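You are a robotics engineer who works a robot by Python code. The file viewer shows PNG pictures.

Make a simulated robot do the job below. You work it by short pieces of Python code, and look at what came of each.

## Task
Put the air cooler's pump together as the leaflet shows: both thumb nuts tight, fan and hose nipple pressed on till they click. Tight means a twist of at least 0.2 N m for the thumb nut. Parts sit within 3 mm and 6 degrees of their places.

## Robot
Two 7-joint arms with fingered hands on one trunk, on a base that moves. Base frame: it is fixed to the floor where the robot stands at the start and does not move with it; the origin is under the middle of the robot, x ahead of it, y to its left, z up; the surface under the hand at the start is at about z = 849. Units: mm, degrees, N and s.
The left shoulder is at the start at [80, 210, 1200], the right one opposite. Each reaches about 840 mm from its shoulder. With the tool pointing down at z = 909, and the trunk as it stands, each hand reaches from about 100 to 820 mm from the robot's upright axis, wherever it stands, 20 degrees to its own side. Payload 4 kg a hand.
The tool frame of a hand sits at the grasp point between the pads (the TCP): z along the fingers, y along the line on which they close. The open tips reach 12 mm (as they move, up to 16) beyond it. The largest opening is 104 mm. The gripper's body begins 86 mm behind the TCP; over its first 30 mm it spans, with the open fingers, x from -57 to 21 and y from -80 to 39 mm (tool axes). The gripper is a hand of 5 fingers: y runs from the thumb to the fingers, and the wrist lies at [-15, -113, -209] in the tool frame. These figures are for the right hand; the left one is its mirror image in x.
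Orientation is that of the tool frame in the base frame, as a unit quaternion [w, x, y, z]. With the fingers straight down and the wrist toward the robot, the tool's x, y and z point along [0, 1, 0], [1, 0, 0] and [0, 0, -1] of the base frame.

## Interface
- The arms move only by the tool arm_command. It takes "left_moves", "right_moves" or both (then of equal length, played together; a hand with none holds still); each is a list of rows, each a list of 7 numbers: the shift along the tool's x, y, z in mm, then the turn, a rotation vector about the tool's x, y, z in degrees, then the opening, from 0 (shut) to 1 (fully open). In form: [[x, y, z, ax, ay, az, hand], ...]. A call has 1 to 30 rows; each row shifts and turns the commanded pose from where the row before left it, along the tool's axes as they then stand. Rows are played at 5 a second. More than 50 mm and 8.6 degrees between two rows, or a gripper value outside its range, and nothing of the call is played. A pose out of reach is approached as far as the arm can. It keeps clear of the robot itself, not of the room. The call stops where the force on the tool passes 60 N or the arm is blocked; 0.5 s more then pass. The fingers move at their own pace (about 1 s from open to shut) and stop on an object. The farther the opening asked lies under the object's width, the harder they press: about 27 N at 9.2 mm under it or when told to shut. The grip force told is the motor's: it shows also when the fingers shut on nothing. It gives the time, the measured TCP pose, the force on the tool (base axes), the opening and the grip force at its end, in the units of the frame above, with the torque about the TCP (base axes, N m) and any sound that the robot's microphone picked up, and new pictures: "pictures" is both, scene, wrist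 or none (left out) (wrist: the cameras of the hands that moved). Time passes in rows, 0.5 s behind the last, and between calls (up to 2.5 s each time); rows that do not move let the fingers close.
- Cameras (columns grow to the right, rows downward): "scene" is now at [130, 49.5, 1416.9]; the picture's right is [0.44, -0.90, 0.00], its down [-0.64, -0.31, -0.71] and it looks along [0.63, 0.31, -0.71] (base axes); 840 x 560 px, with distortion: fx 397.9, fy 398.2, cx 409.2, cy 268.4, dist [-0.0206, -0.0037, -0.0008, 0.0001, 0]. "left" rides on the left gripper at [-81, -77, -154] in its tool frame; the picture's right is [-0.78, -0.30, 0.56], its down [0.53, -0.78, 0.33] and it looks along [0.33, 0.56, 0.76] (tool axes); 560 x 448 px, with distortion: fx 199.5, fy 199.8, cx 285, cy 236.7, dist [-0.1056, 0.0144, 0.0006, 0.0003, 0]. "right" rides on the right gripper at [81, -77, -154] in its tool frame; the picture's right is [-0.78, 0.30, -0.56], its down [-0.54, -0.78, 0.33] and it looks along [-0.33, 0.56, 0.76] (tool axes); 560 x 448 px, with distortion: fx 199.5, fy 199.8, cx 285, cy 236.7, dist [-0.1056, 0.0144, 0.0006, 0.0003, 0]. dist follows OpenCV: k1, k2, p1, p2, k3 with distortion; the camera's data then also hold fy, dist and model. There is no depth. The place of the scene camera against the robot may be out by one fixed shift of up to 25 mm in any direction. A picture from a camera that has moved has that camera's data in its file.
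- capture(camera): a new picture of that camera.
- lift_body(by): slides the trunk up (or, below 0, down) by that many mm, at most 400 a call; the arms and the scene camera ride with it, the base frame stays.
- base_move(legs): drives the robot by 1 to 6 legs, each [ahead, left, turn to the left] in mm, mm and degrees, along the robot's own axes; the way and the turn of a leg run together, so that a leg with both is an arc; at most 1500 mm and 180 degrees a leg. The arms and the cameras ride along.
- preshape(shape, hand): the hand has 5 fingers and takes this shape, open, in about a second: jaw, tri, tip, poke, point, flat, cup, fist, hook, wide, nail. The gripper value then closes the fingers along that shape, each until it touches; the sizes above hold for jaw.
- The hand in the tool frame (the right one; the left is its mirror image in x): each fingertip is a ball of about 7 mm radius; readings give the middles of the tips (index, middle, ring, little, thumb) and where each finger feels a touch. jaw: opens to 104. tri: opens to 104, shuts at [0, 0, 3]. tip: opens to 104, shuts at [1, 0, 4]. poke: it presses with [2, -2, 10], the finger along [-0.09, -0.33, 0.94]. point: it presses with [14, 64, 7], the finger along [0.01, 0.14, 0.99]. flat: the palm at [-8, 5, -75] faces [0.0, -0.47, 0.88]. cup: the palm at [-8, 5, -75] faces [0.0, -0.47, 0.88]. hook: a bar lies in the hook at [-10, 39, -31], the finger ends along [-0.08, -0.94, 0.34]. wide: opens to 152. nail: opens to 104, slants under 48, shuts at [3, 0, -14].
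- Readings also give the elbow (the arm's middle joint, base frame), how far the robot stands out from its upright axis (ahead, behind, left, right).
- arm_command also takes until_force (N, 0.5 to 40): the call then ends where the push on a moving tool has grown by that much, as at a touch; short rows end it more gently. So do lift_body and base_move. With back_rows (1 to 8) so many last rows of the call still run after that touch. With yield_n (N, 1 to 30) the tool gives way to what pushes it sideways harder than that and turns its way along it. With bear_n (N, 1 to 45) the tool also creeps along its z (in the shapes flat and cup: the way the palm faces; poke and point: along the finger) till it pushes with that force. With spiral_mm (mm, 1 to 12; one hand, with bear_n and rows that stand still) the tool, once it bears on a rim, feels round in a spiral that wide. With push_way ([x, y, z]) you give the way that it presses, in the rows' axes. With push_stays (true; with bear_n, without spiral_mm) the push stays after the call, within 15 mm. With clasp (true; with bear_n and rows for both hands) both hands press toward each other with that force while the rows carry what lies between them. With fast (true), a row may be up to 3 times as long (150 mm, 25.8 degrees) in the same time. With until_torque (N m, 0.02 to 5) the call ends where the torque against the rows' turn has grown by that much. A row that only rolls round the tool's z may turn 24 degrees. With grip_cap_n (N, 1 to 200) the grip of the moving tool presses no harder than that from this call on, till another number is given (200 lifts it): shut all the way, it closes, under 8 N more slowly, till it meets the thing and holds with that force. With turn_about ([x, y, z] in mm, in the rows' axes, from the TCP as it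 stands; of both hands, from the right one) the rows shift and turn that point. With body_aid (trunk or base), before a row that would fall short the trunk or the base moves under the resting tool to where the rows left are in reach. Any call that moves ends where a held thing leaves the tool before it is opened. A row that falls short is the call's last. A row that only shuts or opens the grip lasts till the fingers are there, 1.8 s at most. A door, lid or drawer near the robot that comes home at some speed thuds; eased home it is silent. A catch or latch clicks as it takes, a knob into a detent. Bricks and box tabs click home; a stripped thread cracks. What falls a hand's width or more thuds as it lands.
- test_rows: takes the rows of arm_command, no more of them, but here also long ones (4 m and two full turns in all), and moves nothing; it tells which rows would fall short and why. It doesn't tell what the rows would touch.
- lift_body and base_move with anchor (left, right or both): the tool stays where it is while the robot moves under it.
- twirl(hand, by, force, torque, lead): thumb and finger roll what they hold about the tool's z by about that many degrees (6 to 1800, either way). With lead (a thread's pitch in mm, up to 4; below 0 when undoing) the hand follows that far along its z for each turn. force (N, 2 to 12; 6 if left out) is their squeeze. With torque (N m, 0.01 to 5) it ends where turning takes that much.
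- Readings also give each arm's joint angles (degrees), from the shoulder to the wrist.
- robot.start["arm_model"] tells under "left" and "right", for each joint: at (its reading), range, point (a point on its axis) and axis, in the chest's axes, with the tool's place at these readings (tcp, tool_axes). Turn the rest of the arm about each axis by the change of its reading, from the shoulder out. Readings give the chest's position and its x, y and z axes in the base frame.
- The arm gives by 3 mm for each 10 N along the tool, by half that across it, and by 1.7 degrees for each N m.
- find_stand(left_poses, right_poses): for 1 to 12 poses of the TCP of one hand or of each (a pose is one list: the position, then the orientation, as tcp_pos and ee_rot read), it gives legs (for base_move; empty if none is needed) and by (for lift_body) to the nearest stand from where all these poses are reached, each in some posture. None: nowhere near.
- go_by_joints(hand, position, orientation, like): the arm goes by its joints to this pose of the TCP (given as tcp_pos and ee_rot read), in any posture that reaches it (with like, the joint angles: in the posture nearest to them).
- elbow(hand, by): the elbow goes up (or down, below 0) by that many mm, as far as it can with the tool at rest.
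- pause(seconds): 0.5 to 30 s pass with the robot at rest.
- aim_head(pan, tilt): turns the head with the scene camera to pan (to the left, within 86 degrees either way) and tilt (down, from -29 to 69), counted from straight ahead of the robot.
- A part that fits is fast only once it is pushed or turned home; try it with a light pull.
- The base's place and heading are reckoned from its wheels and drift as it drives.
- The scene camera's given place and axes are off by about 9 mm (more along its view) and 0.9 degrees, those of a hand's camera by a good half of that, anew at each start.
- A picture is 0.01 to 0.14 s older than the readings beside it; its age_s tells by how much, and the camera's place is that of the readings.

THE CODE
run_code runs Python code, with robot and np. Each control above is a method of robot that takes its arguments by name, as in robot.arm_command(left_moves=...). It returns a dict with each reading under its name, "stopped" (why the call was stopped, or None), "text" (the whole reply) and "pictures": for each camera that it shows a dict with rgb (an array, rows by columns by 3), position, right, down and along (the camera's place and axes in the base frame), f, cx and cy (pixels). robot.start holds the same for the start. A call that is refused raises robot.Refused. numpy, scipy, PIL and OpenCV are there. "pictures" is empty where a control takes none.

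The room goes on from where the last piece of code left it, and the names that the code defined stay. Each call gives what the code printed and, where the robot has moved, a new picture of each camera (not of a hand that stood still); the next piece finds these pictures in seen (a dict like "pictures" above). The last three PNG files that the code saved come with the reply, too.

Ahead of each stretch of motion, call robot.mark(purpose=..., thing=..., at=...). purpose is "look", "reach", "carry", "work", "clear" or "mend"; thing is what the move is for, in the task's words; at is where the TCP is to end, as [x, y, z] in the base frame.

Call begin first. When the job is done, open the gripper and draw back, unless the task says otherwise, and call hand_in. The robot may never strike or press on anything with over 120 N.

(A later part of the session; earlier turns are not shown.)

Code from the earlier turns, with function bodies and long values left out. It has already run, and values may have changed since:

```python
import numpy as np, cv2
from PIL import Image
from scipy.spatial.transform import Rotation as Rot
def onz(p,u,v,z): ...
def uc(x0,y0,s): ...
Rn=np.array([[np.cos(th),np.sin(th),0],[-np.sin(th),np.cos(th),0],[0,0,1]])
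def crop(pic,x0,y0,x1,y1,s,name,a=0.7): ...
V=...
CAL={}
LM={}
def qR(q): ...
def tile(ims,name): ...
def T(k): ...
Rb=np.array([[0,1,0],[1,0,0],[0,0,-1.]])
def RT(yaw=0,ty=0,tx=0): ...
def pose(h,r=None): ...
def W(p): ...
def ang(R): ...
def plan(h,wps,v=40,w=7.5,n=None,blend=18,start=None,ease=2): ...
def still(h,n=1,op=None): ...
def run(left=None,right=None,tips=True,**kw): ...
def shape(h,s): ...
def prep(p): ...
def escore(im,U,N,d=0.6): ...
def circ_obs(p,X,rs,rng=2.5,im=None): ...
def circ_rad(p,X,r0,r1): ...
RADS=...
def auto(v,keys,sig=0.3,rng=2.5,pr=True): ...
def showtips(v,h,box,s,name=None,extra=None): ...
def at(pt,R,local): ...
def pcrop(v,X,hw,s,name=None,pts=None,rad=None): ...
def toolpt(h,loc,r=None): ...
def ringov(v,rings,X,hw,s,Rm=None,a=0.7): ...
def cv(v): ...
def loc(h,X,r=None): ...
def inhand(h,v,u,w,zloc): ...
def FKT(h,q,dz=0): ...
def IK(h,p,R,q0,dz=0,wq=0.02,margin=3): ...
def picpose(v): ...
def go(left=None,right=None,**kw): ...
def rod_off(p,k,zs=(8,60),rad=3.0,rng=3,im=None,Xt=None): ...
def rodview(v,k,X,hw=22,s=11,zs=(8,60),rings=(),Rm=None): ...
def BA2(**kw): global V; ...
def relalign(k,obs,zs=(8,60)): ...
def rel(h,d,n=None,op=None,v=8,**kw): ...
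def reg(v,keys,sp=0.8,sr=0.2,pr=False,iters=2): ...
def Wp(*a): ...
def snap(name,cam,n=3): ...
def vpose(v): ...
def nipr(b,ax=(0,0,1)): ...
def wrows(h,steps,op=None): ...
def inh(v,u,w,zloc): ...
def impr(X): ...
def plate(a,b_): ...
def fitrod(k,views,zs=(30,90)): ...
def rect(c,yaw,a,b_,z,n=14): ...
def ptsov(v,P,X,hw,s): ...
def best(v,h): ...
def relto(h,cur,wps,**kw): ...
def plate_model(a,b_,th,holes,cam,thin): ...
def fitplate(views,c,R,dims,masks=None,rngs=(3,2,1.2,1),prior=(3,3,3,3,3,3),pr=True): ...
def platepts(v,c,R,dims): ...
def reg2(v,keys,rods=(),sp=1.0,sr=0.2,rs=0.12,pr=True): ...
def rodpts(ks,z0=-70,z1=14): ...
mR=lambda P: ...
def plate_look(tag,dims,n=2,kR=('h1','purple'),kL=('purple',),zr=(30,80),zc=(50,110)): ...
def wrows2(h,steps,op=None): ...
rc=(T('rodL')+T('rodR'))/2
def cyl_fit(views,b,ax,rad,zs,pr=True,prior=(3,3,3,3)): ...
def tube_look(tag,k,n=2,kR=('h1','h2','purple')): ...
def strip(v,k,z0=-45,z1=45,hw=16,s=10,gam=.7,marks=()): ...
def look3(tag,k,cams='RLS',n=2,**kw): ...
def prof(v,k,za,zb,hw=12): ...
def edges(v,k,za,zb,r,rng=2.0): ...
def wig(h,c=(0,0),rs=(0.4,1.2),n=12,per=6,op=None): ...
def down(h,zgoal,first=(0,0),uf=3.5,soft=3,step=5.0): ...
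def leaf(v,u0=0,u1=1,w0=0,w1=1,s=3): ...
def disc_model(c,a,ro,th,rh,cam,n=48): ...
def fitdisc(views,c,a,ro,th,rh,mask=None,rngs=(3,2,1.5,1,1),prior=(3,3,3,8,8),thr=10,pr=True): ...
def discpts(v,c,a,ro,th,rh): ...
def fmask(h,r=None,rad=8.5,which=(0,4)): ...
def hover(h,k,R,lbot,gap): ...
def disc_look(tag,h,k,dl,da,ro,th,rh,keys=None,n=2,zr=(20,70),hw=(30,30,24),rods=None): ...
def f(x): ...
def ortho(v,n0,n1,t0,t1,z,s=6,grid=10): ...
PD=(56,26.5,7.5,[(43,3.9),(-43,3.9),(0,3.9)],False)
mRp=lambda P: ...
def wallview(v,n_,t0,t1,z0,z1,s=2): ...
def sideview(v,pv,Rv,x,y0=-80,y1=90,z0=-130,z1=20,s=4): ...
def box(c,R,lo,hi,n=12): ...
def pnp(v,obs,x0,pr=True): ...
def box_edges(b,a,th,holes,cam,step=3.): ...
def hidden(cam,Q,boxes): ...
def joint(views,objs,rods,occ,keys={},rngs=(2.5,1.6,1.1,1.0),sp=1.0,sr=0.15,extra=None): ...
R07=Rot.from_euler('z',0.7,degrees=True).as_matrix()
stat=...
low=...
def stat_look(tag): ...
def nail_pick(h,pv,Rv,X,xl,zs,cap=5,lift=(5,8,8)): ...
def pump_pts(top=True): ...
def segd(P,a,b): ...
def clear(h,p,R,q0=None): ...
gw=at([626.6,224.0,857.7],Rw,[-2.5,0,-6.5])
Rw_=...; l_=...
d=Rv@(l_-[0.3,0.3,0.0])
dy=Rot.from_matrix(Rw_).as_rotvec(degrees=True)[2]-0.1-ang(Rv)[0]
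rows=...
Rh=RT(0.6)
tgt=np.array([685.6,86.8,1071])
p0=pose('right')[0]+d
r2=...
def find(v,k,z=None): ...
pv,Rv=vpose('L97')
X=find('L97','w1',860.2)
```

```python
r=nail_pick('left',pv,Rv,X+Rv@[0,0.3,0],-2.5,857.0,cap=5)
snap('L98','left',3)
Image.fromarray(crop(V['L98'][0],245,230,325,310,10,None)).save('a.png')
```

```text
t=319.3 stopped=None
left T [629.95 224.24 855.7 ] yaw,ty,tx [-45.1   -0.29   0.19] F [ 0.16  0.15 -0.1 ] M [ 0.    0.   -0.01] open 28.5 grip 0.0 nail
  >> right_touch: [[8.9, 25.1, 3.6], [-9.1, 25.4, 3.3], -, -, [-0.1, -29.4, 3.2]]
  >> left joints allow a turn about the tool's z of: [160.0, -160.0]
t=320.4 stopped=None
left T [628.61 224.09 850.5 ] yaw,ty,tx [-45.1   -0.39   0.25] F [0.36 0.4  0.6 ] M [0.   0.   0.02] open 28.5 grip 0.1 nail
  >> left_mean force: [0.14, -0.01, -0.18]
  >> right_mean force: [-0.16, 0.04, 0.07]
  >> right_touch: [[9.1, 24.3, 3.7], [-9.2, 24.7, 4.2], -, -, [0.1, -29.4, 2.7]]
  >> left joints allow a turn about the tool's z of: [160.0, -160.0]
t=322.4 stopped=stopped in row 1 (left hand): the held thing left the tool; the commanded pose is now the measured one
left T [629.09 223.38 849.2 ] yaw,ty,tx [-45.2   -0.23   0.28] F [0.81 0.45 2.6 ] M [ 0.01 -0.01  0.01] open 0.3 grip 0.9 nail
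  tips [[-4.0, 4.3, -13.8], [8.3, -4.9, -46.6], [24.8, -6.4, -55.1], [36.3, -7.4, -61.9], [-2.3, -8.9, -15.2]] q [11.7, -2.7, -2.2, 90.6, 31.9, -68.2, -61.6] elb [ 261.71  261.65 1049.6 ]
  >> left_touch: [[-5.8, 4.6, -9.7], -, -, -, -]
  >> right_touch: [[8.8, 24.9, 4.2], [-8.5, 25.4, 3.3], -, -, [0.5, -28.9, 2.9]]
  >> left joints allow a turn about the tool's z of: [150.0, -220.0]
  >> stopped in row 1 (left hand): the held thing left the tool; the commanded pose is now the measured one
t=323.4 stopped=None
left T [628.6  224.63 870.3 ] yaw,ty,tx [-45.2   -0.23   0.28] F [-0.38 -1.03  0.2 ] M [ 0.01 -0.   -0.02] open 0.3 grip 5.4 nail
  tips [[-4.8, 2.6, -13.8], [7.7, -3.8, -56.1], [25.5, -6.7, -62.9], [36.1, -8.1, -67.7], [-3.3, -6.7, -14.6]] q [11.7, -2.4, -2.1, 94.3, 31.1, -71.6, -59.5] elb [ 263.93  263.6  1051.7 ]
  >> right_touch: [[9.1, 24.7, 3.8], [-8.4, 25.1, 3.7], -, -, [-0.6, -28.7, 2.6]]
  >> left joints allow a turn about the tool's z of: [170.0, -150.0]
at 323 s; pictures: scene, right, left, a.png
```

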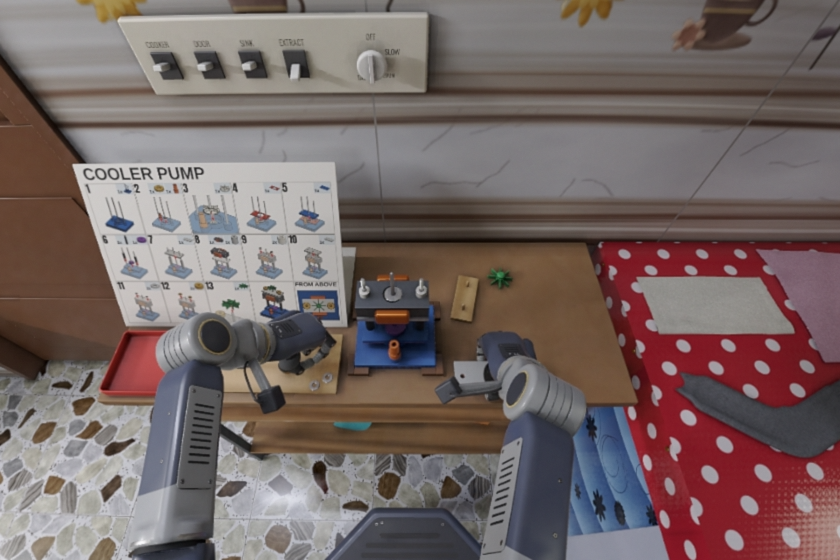

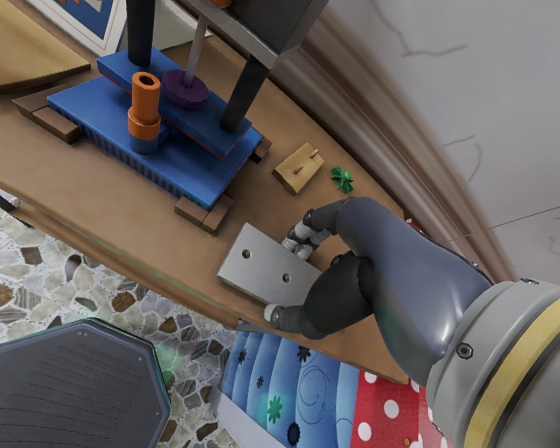

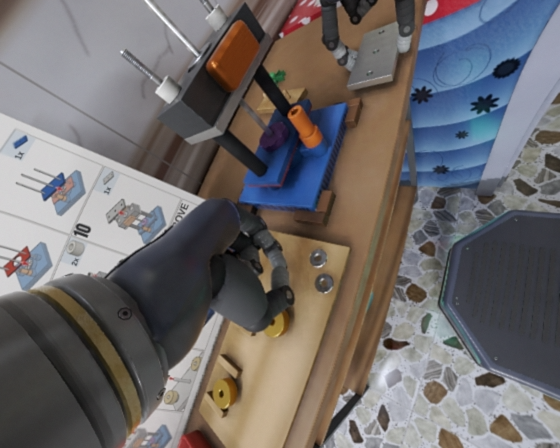

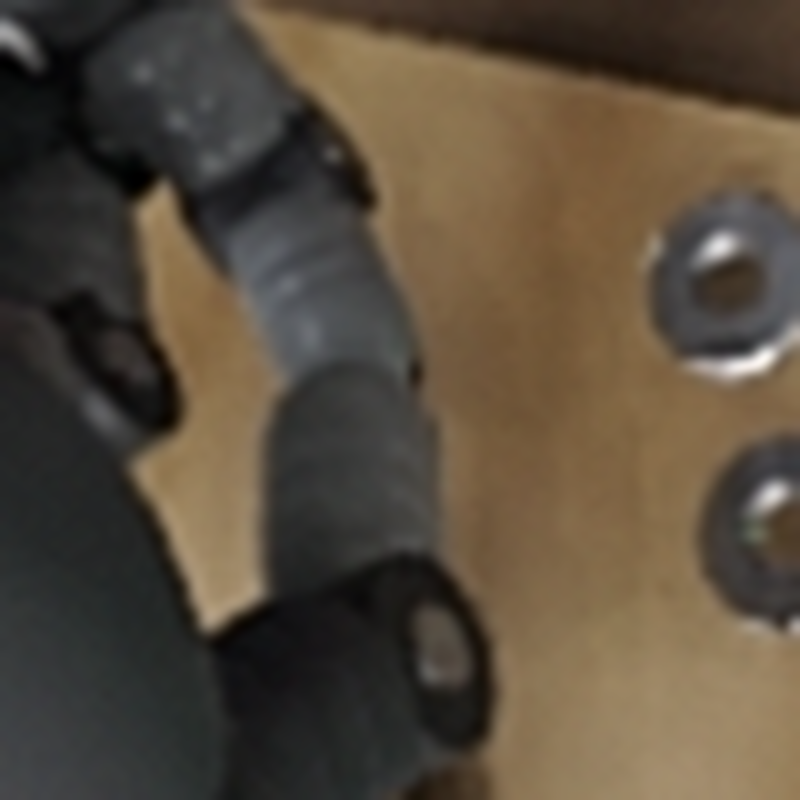

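```python
snap('S98','scene',4); reg('S98',['nut1'])
CAL['S98']=CAL['S69'].copy()
for nm,uv in (('w1',(318.3,258.3)),('w2',(324.3,283.3))):
    LM[nm]=onz(cv('L98'),*uv,860.2); X=find('L98',nm,860.2); LM[nm]=Rn.T@X; Xs=find('S98',nm,860.2)
tile([ortho('L98',570,660,175,260,860.2,8),ortho('S98',570,660,175,260,860.2,8)],'a.png')
```

```text
S98 reg [ 0.16 -0.18 -0.06 -0.22 -0.12 -0.11] med 0.04 []
w1 at [607.35 199.76 860.2 ] px off [-1.2  -1.87] score 12.4
w1 at [605.03 203.26 860.2 ] px off [-2.21  1.28] score 11.7
w2 at [593.82 220.5  860.2 ] px off [-1.49 -1.67] score 12.7
w2 at [591.52 224.21 860.2 ] px off [-2.37  1.3 ] score 11.6
at 323 s; pictures: a.png
```

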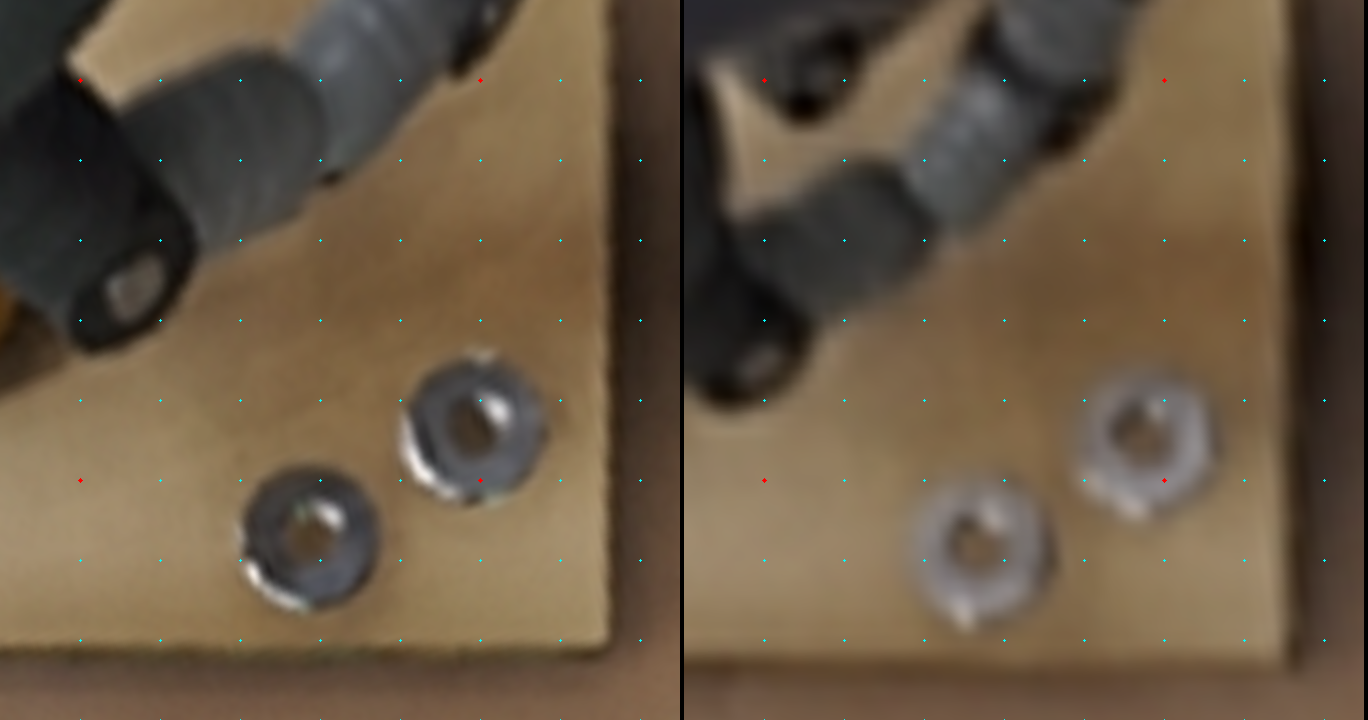

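```python
LM['w1']=Wp(605.5,202.5,860.2); LM['w2']=Wp(591.7,223.1,860.2)
Rw=RT(0); gw=at([607,200.6,857.7],Rw,[-2.2,-0.6,-6.5]); print(gw)
robot.mark(purpose='mend',thing='first steel washer',at=W(gw))
rows=plan('left',[([gw[0]+4,gw[1]+4,872],RT(-8),28),([gw[0],gw[1],866],Rw,28),([gw[0],gw[1],858],Rw,28)],v=14,w=8,blend=5); print(len(rows))
r=go(left=rows)
snap('L99','left',3); pv,Rv=vpose('L99'); X=find('L99','w1',860.2); print(pv,Rv.T@(X-pv))
tile([ringov('L99',[(Rn.T@X,9),(Rn.T@X,3.7)],Rn.T@X,30,12),crop(V['L6'][0],255,240,315,300,12,None)],'a.png')
```

```text
[607.6 202.8 851.2]
9
t=325.7 stopped=None
left T [609.24 201.33 856.5 ] yaw,ty,tx [ 0.07 -0.32  0.06] F [ 0.33 -0.55  0.4 ] M [ 0.01  0.02 -0.03] open 27.5 grip 0.0 nail
  tips [[-1.9, 21.1, -14.1], [8.7, -4.1, -47.1], [25.2, -6.6, -54.2], [37.5, -7.5, -61.4], [-1.9, -23.0, -14.7]] q [11.4, -16.1, -19.9, 101.5, -11.6, -49.8, 10.5] elb [ 196.23  254.9  1064.2 ]
  >> right_touch: [[9.2, 24.6, 4.0], [-9.0, 25.2, 3.8], -, -, [0.9, -28.6, 2.8]]
  >> left joints allow a turn about the tool's z of: [230.0, -100.0]
w1 at [605.81 201.34 860.2 ] px off [ 0.86 -0.87] score 9.5
[608.92 202.83 856.16] [-1.5  -3.12 -4.03]
crop 255 243 12
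at 326 s; pictures: scene, left, a.png
```

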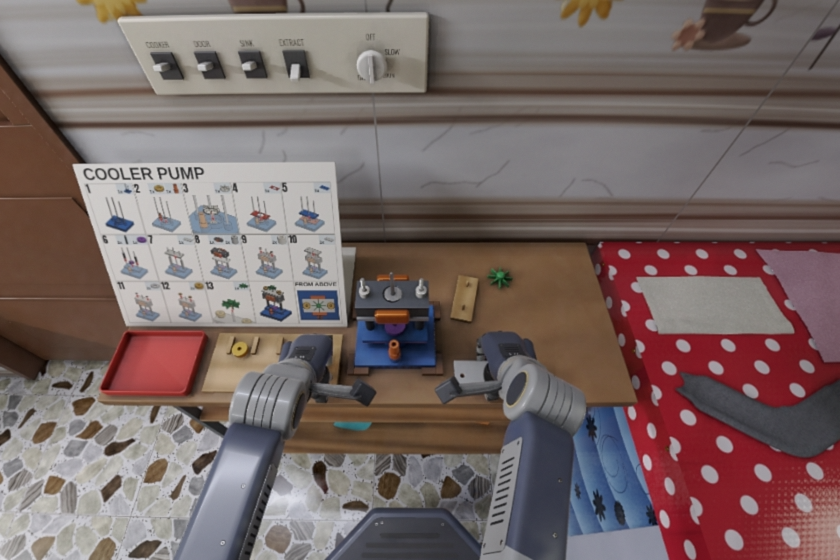

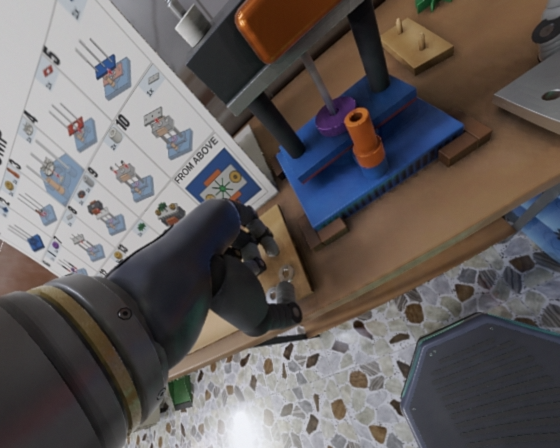

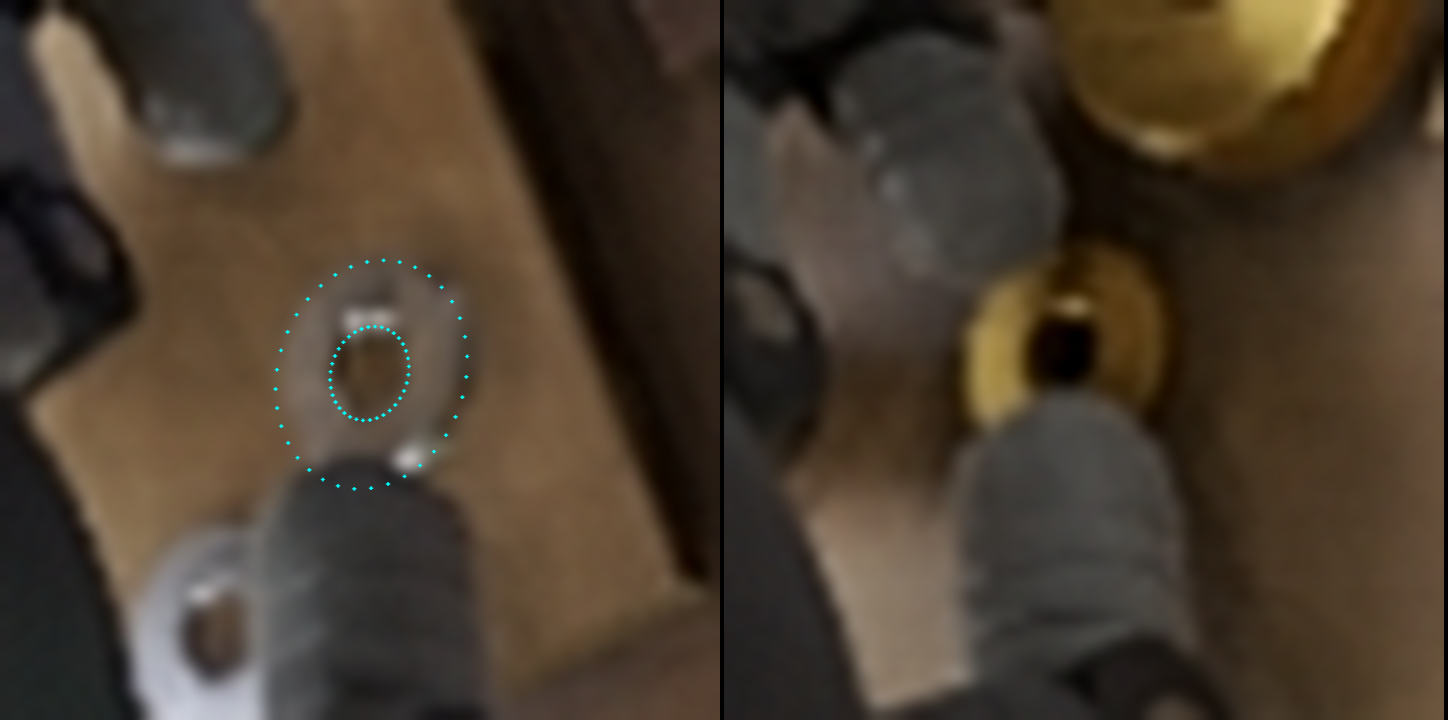

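```python
print('earlier good grip',inh('L6',283.0,268.9,-11),inh('L6',283.0,268.9,-10))
d=Rv@np.array([0.5,-2.3,0])
r=go(left=wrows('left',[(d[0],d[1],-2),(0,0,-2.5)]),tips=False)
r=run(left=still('left',5),bear_n=3.5)
snap('L100','left',3); pv,Rv=vpose('L100'); p=cv('L100'); u_,off,sc=circ_obs(p,LM['w1'],RADS['w1'],3); print(u_,inh('L100',*u_,-9.3))
tile([ringov('L100',[(onz(p,*u_,860.2),9),(onz(p,*u_,860.2),3.7)],LM['w1'],30,12)],'a.png')
```

```text
earlier good grip [ -4.55  -1.32 -11.  ] [ -4.02  -0.79 -10.  ]
t=326.6 stopped=None
left T [606.59 202.53 853.3 ] yaw,ty,tx [ 0.07 -0.32  0.06] F [-0.1  -0.28  0.  ] M [0.03 0.02 0.  ] open 27.5 grip 0.0 nail
  >> right_touch: [[8.8, 24.9, 4.2], [-8.9, 25.1, 4.4], -, -, [1.3, -28.9, 3.3]]
  >> left joints allow a turn about the tool's z of: [230.0, -100.0]
t=327.7 stopped=None
left T [606.57 202.75 848.2 ] yaw,ty,tx [ 0.17 -0.25 -0.04] F [-1.07  0.29  3.7 ] M [-0.01 -0.01  0.01] open 28.0 grip 0.1 nail
  tips [[-1.9, 21.1, -14.1], [8.7, -4.1, -47.1], [25.2, -6.6, -54.2], [37.5, -7.5, -61.4], [-1.9, -23.0, -14.7]] q [11.4, -16.5, -19.4, 100.1, -11.5, -47.8, 10.3] elb [ 194.2   254.91 1066.6 ]
  >> left_mean force: [-0.04, -0.09, 1.0]
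  >> left_touch: [[-6.4, 16.9, -6.2], -, -, -, [-0.8, -21.8, -6.8]]
  >> right_mean force: [-0.25, 0.08, -0.06]
  >> right_touch: [[9.0, 25.0, 3.7], [-9.4, 24.8, 3.3], -, -, [1.6, -28.6, 3.0]]
  >> left joints allow a turn about the tool's z of: [230.0, -110.0]
[280.04 270.16] [-0.27  0.09 -9.3 ]
crop 249 241 12
at 328 s; pictures: scene, left, a.png
```

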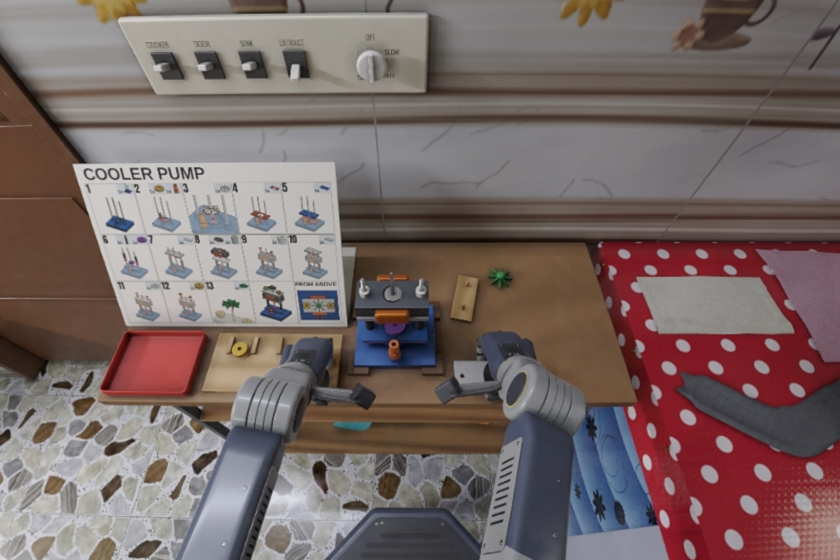

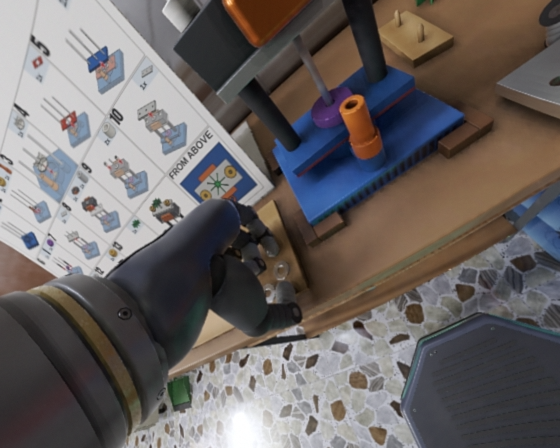

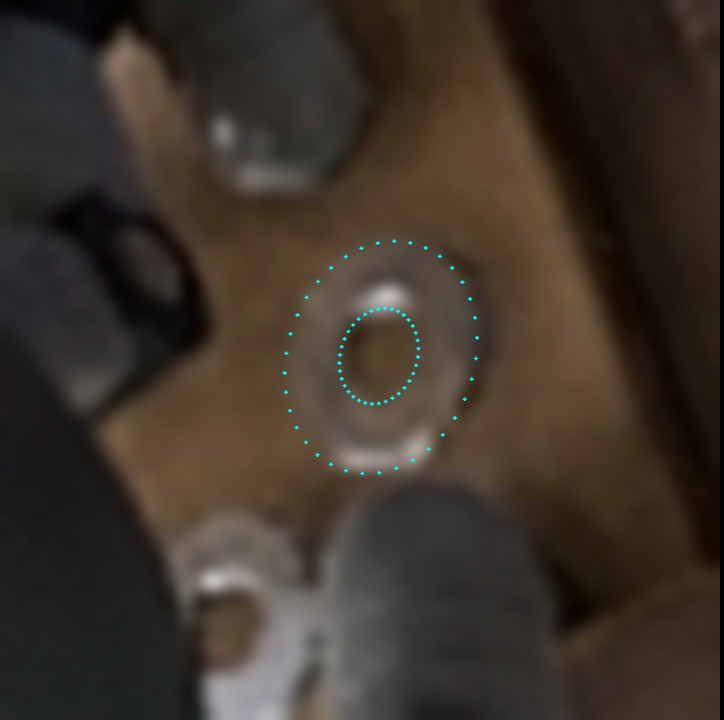

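```python
d=Rv@np.array([2.2,0.8,0])
r=go(left=wrows('left',[(d[0],d[1],1.8)]),tips=False)
r=run(left=still('left',4),bear_n=3.5)
snap('L101','left',2); p=cv('L101'); u_,off,sc=circ_obs(p,LM['w1'],RADS['w1'],3); l=inh('L101',*u_,-9.3); print(u_,l)
if r['left_contact_force'][2]>2.2 and abs(l[0]+2.5)<1.1:
    r=run(left=still('left',1,0),bear_n=3.5,grip_cap_n=5)
snap('L102','left',2)
tile([crop(V['L101'][0],250,240,310,300,12,None),crop(V['L102'][0],250,240,310,300,12,None)],'a.png')
```

```text
t=328.2 stopped=None
left T [606.31 204.34 848.4 ] yaw,ty,tx [ 0.17 -0.32  0.06] F [-0.26 -0.12  1.9 ] M [-0.03 -0.02 -0.01] open 27.6 grip 0.1 nail
  >> left_touch: [[-6.4, 16.7, -7.5], -, -, -, [-2.1, -22.3, -7.7]]
  >> right_touch: [[9.4, 25.1, 4.3], [-9.7, 25.1, 3.7], -, -, [1.1, -29.3, 3.2]]
  >> left joints allow a turn about the tool's z of: [220.0, -110.0]
t=329.2 stopped=None
left T [606.73 204.61 848.6 ] yaw,ty,tx [ 0.17 -0.25 -0.04] F [-0.95 -0.82  3.4 ] M [-0.03 -0.07  0.  ] open 27.0 grip 0.1 nail
  tips [[-1.9, 21.1, -14.1], [8.7, -4.1, -47.1], [25.2, -6.6, -54.2], [37.5, -7.5, -61.4], [-1.9, -23.0, -14.7]] q [11.5, -16.5, -19.0, 100.2, -11.0, -47.8, 9.7] elb [ 191.39  253.08 1068.9 ]
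  >> left_mean force: [-0.12, -0.58, 3.29]
  >> left_touch: [[-6.2, 17.0, -7.2], -, -, -, -]
  >> right_mean force: [0.23, 0.18, 0.06]
  >> right_touch: [[9.3, 25.5, 4.1], [-9.5, 24.8, 4.4], -, -, [0.8, -28.9, 2.9]]
  >> left joints allow a turn about the tool's z of: [220.0, -110.0]
[281.83 269.65] [-2.23 -0.44 -9.3 ]
t=330.3 stopped=None
left T [607.62 204.71 850.9 ] yaw,ty,tx [ 0.17 -0.25 -0.04] F [ 0.57 -0.75  3.3 ] M [-0.   -0.04 -0.01] open 9.8 grip 5.1 nail
  tips [[-2.8, 10.6, -13.3], [8.7, -4.1, -47.1], [25.2, -6.6, -54.2], [37.5, -7.5, -61.4], [-2.3, -15.2, -14.0]] q [11.5, -16.4, -19.0, 100.3, -11.0, -48.0, 9.7] elb [ 191.39  253.08 1068.9 ]
  >> left_touch: [[-4.3, 7.4, -7.1], -, -, -, [-3.7, -10.9, -7.1]]
  >> right_touch: [[8.9, 25.5, 3.3], [-9.2, 25.5, 3.6], -, -, [-0.8, -29.2, 2.9]]
  >> left joints allow a turn about the tool's z of: [220.0, -110.0]
at 330 s; pictures: scene, left, a.png
```

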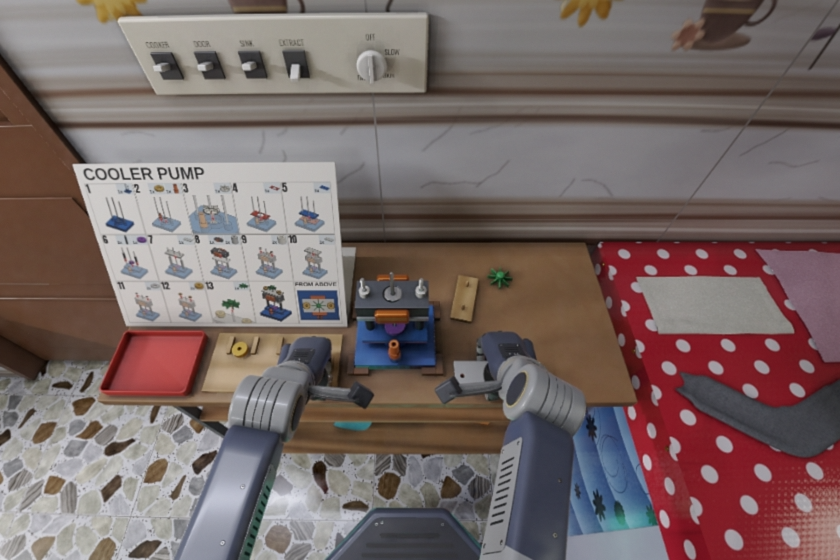

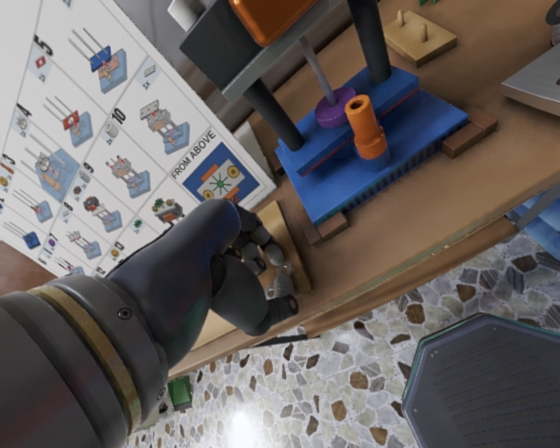

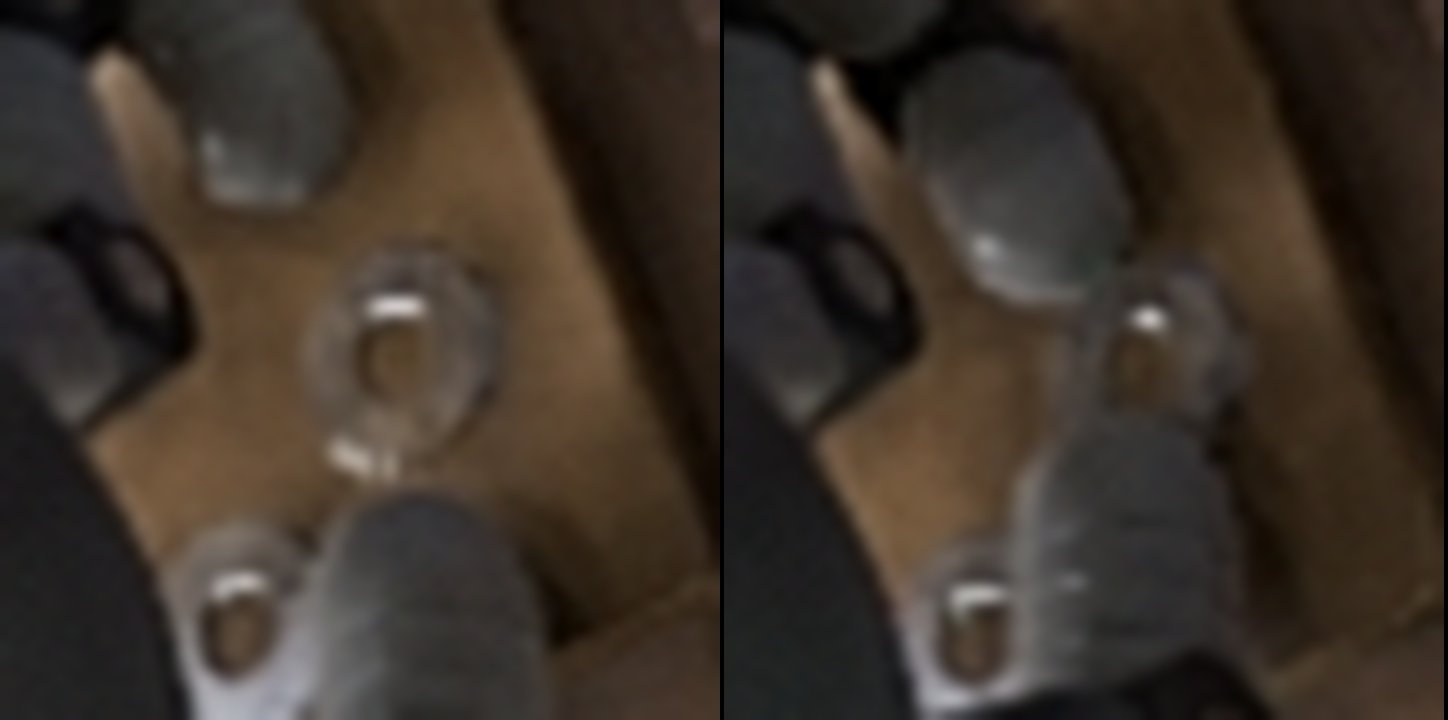

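```python
robot.mark(purpose='carry',thing='first steel washer, held ready beside the pump',at=W([670,310,1040]))
r=go(left=wrows('left',[(0,0,4),(0,0,8),(0,0,8),(0,0,8)]))
snap('L103','left',3)
tile([crop(V['L102'][0],250,240,310,300,12,None),crop(V['L103'][0],250,240,310,300,12,None)],'a.png')
```

```text
t=331.6 stopped=None
left T [605.04 205.24 876.7 ] yaw,ty,tx [ 0.33 -0.07  0.09] F [ 0.84 -0.31 -0.3 ] M [-0.04  0.   -0.01] open 9.9 grip 2.9 nail
  tips [[-3.4, 12.0, -13.0], [7.4, -3.2, -54.3], [24.7, -6.0, -62.0], [37.7, -7.2, -66.5], [-2.7, -15.5, -14.0]] q [11.1, -16.5, -19.3, 105.4, -10.8, -53.0, 9.2] elb [ 194.26  255.64 1067.4 ]
  >> left_touch: [[-2.0, 7.1, -7.0], -, -, -, [-0.9, -9.6, -6.9]]
  >> right_touch: [[8.0, 25.6, 5.2], [-8.4, 25.6, 4.6], -, -, [0.1, -29.5, 3.4]]
  >> left joints allow a turn about the tool's z of: [230.0, -90.0]
at 332 s; pictures: scene, left, a.png
```

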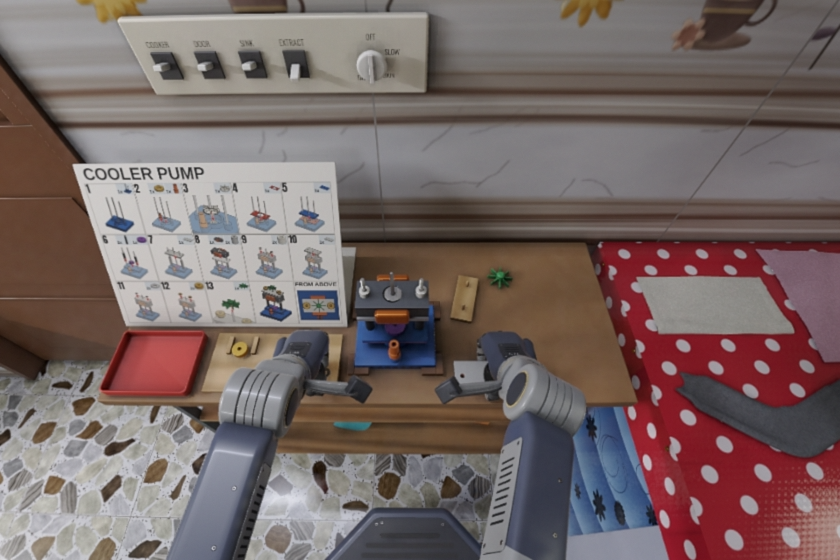

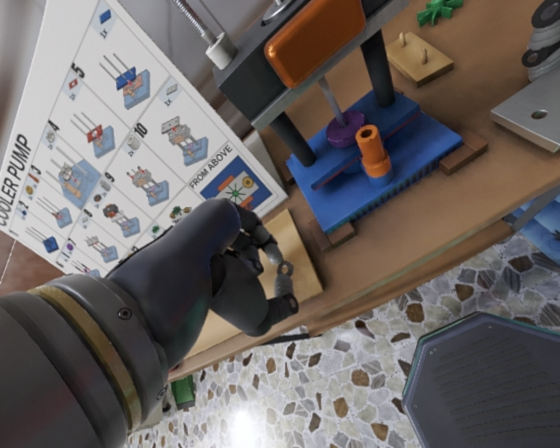

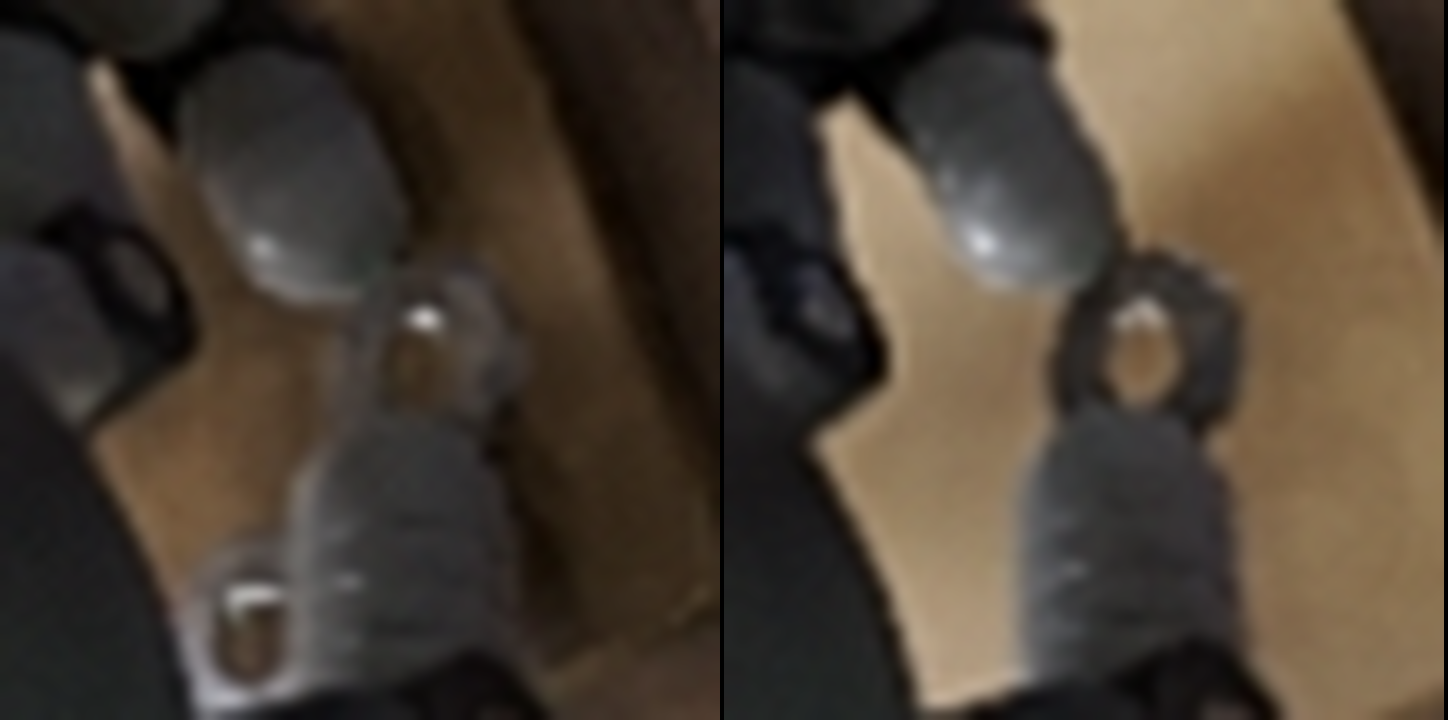

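```python
robot.mark(purpose='carry',thing='second grey plate onto the rods',at=W([686,87,1024]))
Rh=RT(0.6); cl=np.array([0.5,-2.0,-0.9]); tgt=at([rc[0],rc[1]-0.3,1071],Rh,cl); tgt[2]=1071; print(tgt)
p0=pose('right')[0]
rr=plan('right',[(p0+[0,0,25],Rh),([622,-66,1035],Rh),([650,-20,1092],Rh),([tgt[0]-2,tgt[1]-8,1090],Rh),(tgt+[0,0,6],Rh),(tgt,Rh)],v=32,blend=14,ease=3)
ll=plan('left',[([620,240,940],RT(-18)),([668,308,1040],RT(-50))],n=12,blend=14)
print(len(rr)); r=go(left=ll,right=rr)
def look_pl(tag,z0=-40,z1=40):
    for c,k in (('right','R'),('left','L'),('scene','S')): snap(k+tag,c,2)
    tile([strip('R'+tag,k,z0=z0,z1=z1,hw=16,s=12) for k in ('rodL','rodC')]+[strip('S'+tag,k,z0=z0-10,z1=z1,hw=16,s=12) for k in ('rodL','rodR')],'a.png')
    tile([strip('L'+tag,k,z0=z0-10,z1=z1,hw=16,s=12) for k in ('rodL','rodC','rodR')]+[strip('S'+tag,'rodC',z0=z0-10,z1=z1,hw=16,s=12)],'b.png')
look_pl('104')
```

```text
[ 686.38   86.37 1071.  ]
15
t=335.5 stopped=None
left T [ 669.99  308.45 1038.5 ] yaw,ty,tx [-50.19   0.08  -0.31] F [ 0.4   0.49 -0.2 ] M [0.03 0.03 0.02] open 9.9 grip 3.2 nail
  tips [[-3.4, 12.0, -13.0], [7.4, -3.2, -54.3], [25.1, -6.4, -61.2], [37.7, -7.2, -66.5], [-2.7, -15.5, -14.0]] q [22.0, 23.1, 1.6, 100.7, 36.9, -107.7, -57.3] elb [ 388.74  306.07 1065.6 ]
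right T [ 686.9   85.6 1072.7] yaw,ty,tx [0.74 0.03 0.16] F [ 0.44  0.05 -1.4 ] M [-0.   -0.01  0.  ] open 46.1 grip 12.3 tri
  tips [[8.4, 28.9, 4.7], [-8.2, 29.2, 3.1], [-25.0, -3.7, -66.5], [-37.2, -6.3, -70.1], [-0.5, -35.4, 3.4]] q [93.1, -56.2, -105.9, 99.7, -55.6, -71.6, -2.9] elb [ 291.15   94.75 1175.2 ]
  >> left_touch: [[-2.5, 6.9, -7.3], -, -, -, [-2.0, -10.4, -7.6]]
  >> right_touch: [[8.0, 25.2, 4.4], [-8.2, 25.1, 4.2], -, -, [0.2, -28.9, 2.6]]
  >> left joints allow a turn about the tool's z of: [160.0, -170.0]
  >> right joints allow a turn about the tool's z of: [70.0, -40.0]
R104 right of picture = (n,t) [-0.46 -0.89]
R104 right of picture = (n,t) [-0.75 -0.67]
S104 right of picture = (n,t) [ 0.22 -0.98]
S104 right of picture = (n,t) [-0.04 -1.  ]
L104 right of picture = (n,t) [-0.82 -0.57]
L104 right of picture = (n,t) [-0.87 -0.49]
L104 right of picture = (n,t) [-0.9  -0.43]
S104 right of picture = (n,t) [ 0.09 -1.  ]
at 336 s; pictures: scene, right, left, a.png, b.png
```

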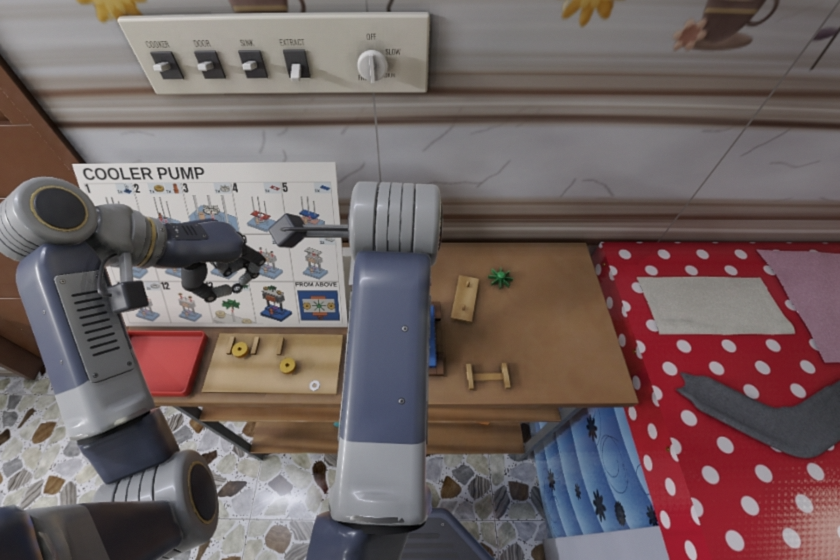

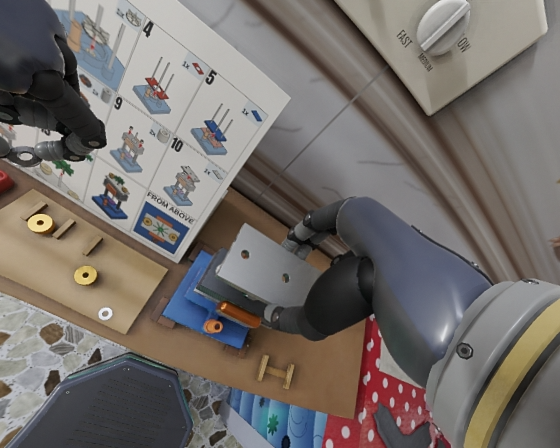

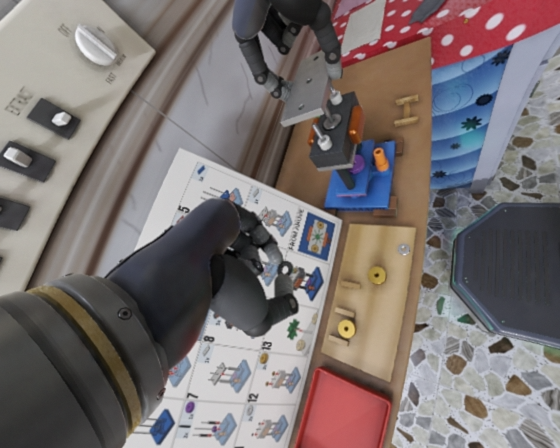

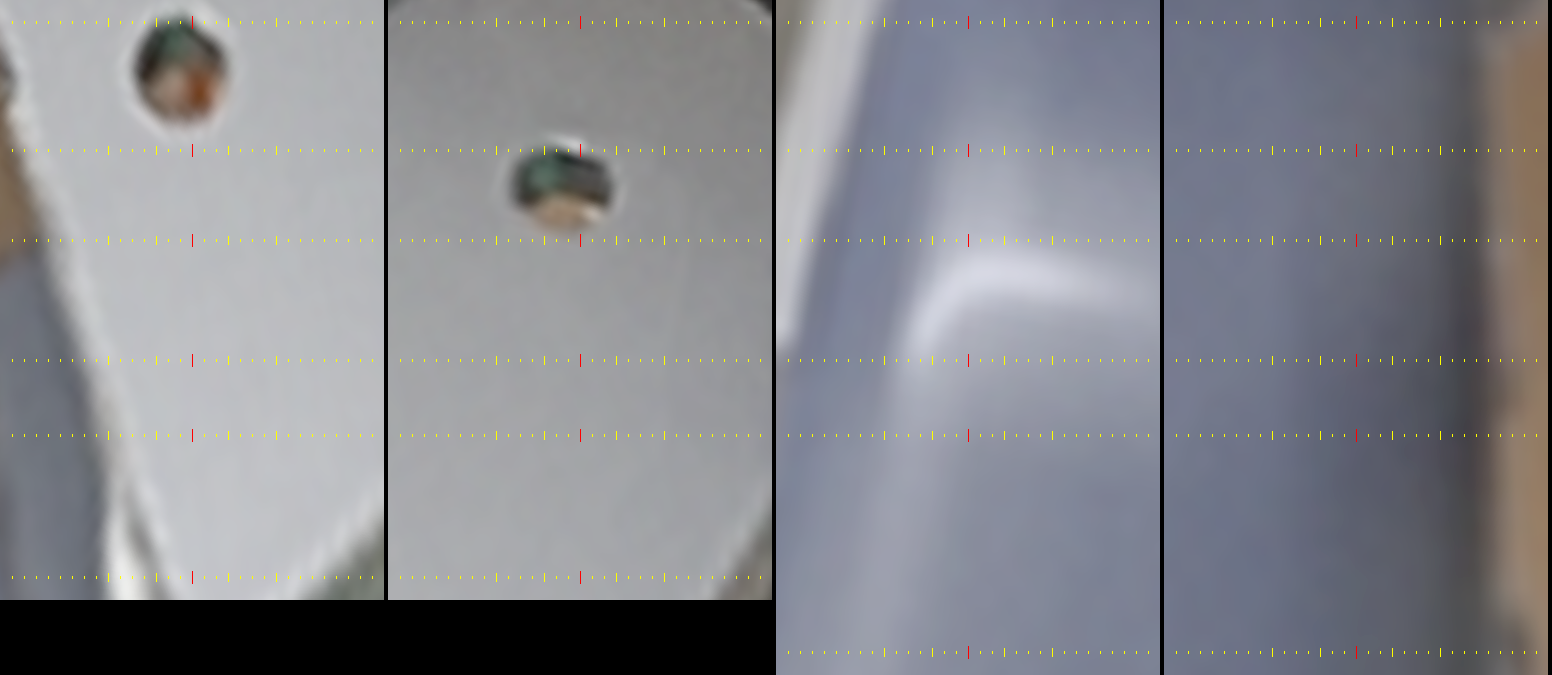

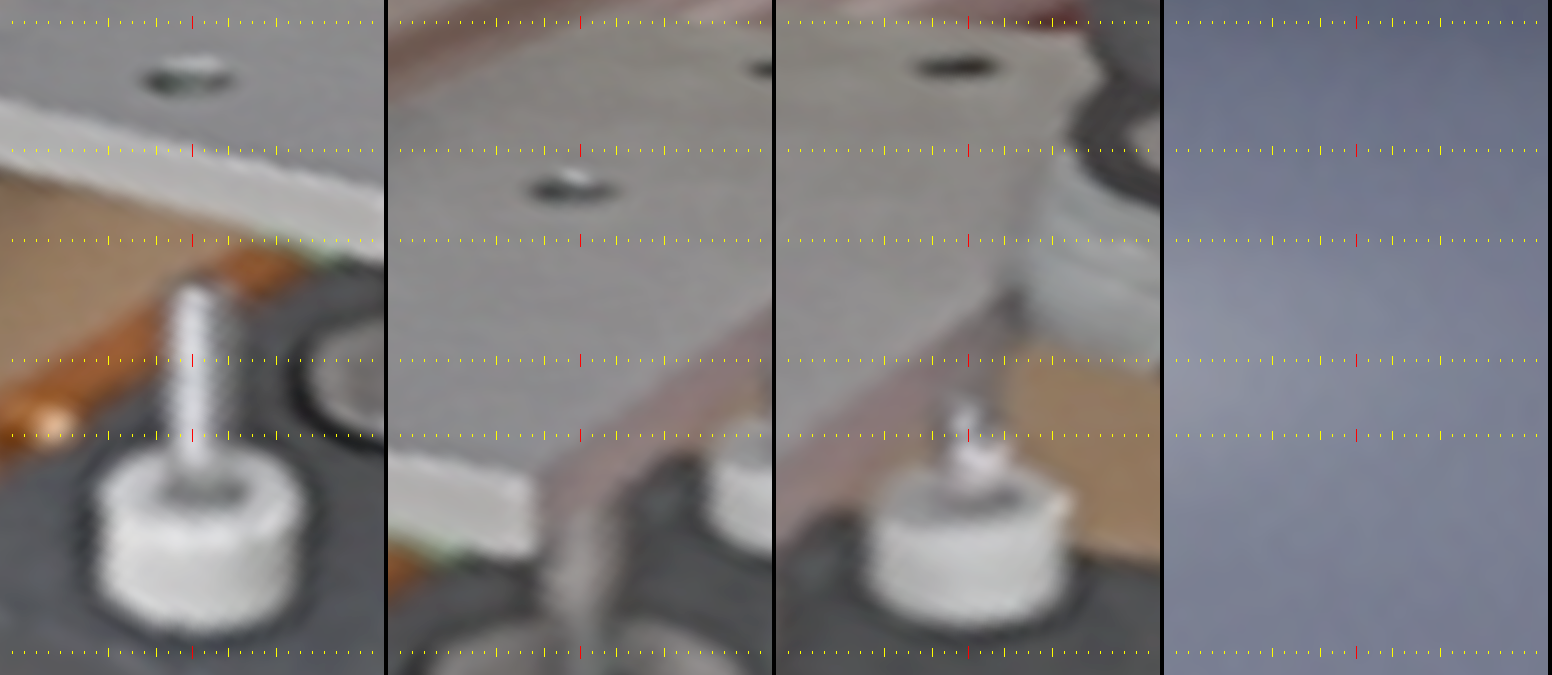

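```python
def top_look(tag,snapit=True):
    if snapit:
        for c,k in (('right','R'),('left','L')): snap(k+tag,c,2)
    p_,R_=pose('right')
    top=dict(c=p_+R_@cl,R=R_@Rb.T,dims=PD,prior=[2,2,2,1.5,1.5,1],occ=[((-26.5,-56,-7.5),(26.5,56,0))],mask=lambda v,P:mRp(P) if v[0]=='R' else ~((np.abs(P[:,0])>20)&(P[:,1]<16)&(P[:,1]>-50))&(P[:,1]>-50))
    sta=dict(c=np.array([rc[0],rc[1],1005.3]),R=R07,dims=(54.7,24,28.5,[]),prior=[.6,.6,1.5,.2,.2,.6],occ=stat['occ'],mask=lambda v,P:(P[:,1]>-10) if v[0]=='R' else P[:,1]>-99)
    lo=dict(low); lo['prior']=[.6,.6,1,.2,.2,.6]
    out,ro,pts=joint(['R'+tag,'L'+tag],[top,sta,lo],[('rodL',-20,-3),('rodC',-48,-5)],[],keys={'R'+tag:['w2','nut2'],'L'+tag:['w2','nut2','nut1']})
    for y,k in ((43,'rodL'),(0,'rodC'),(-43,'rodR')): print(out[0][0]+out[0][1]@[0,y,-7.5]-T(k)-ro)
    tile([ptsov('R'+tag,pts['R'+tag],Wp(*out[0][0])+Wp(0,25,-25),62,6),ptsov('L'+tag,pts['L'+tag],Wp(*out[0][0])-[0,0,40],62,6)],'a.png')
    return out
out=top_look('104',False)
```

```text
R104 [-1.17 -0.33 -0.27  0.09  0.22  0.08]
L104 [-0.99  0.21  0.    0.03  0.13  0.19]
rods [0.93 0.76] med 0.28 sd [0.55 0.47 0.6  0.21 0.36 0.22]
 obj [ 684.29   88.3  1073.01] [-1.    0.67  1.19]
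 obj [ 683.69   88.72 1005.53] [ 0.36 -0.04  0.62]
 obj [683.56  86.91 976.41] [-0.01  0.02  0.59]
[-1.47  0.19 21.39]
[-1.02  0.25  6.48]
[-0.73  0.32 22.82]
R104 crop 188 207 6
L104 crop 261 44 6
at 336 s; pictures: a.png
```

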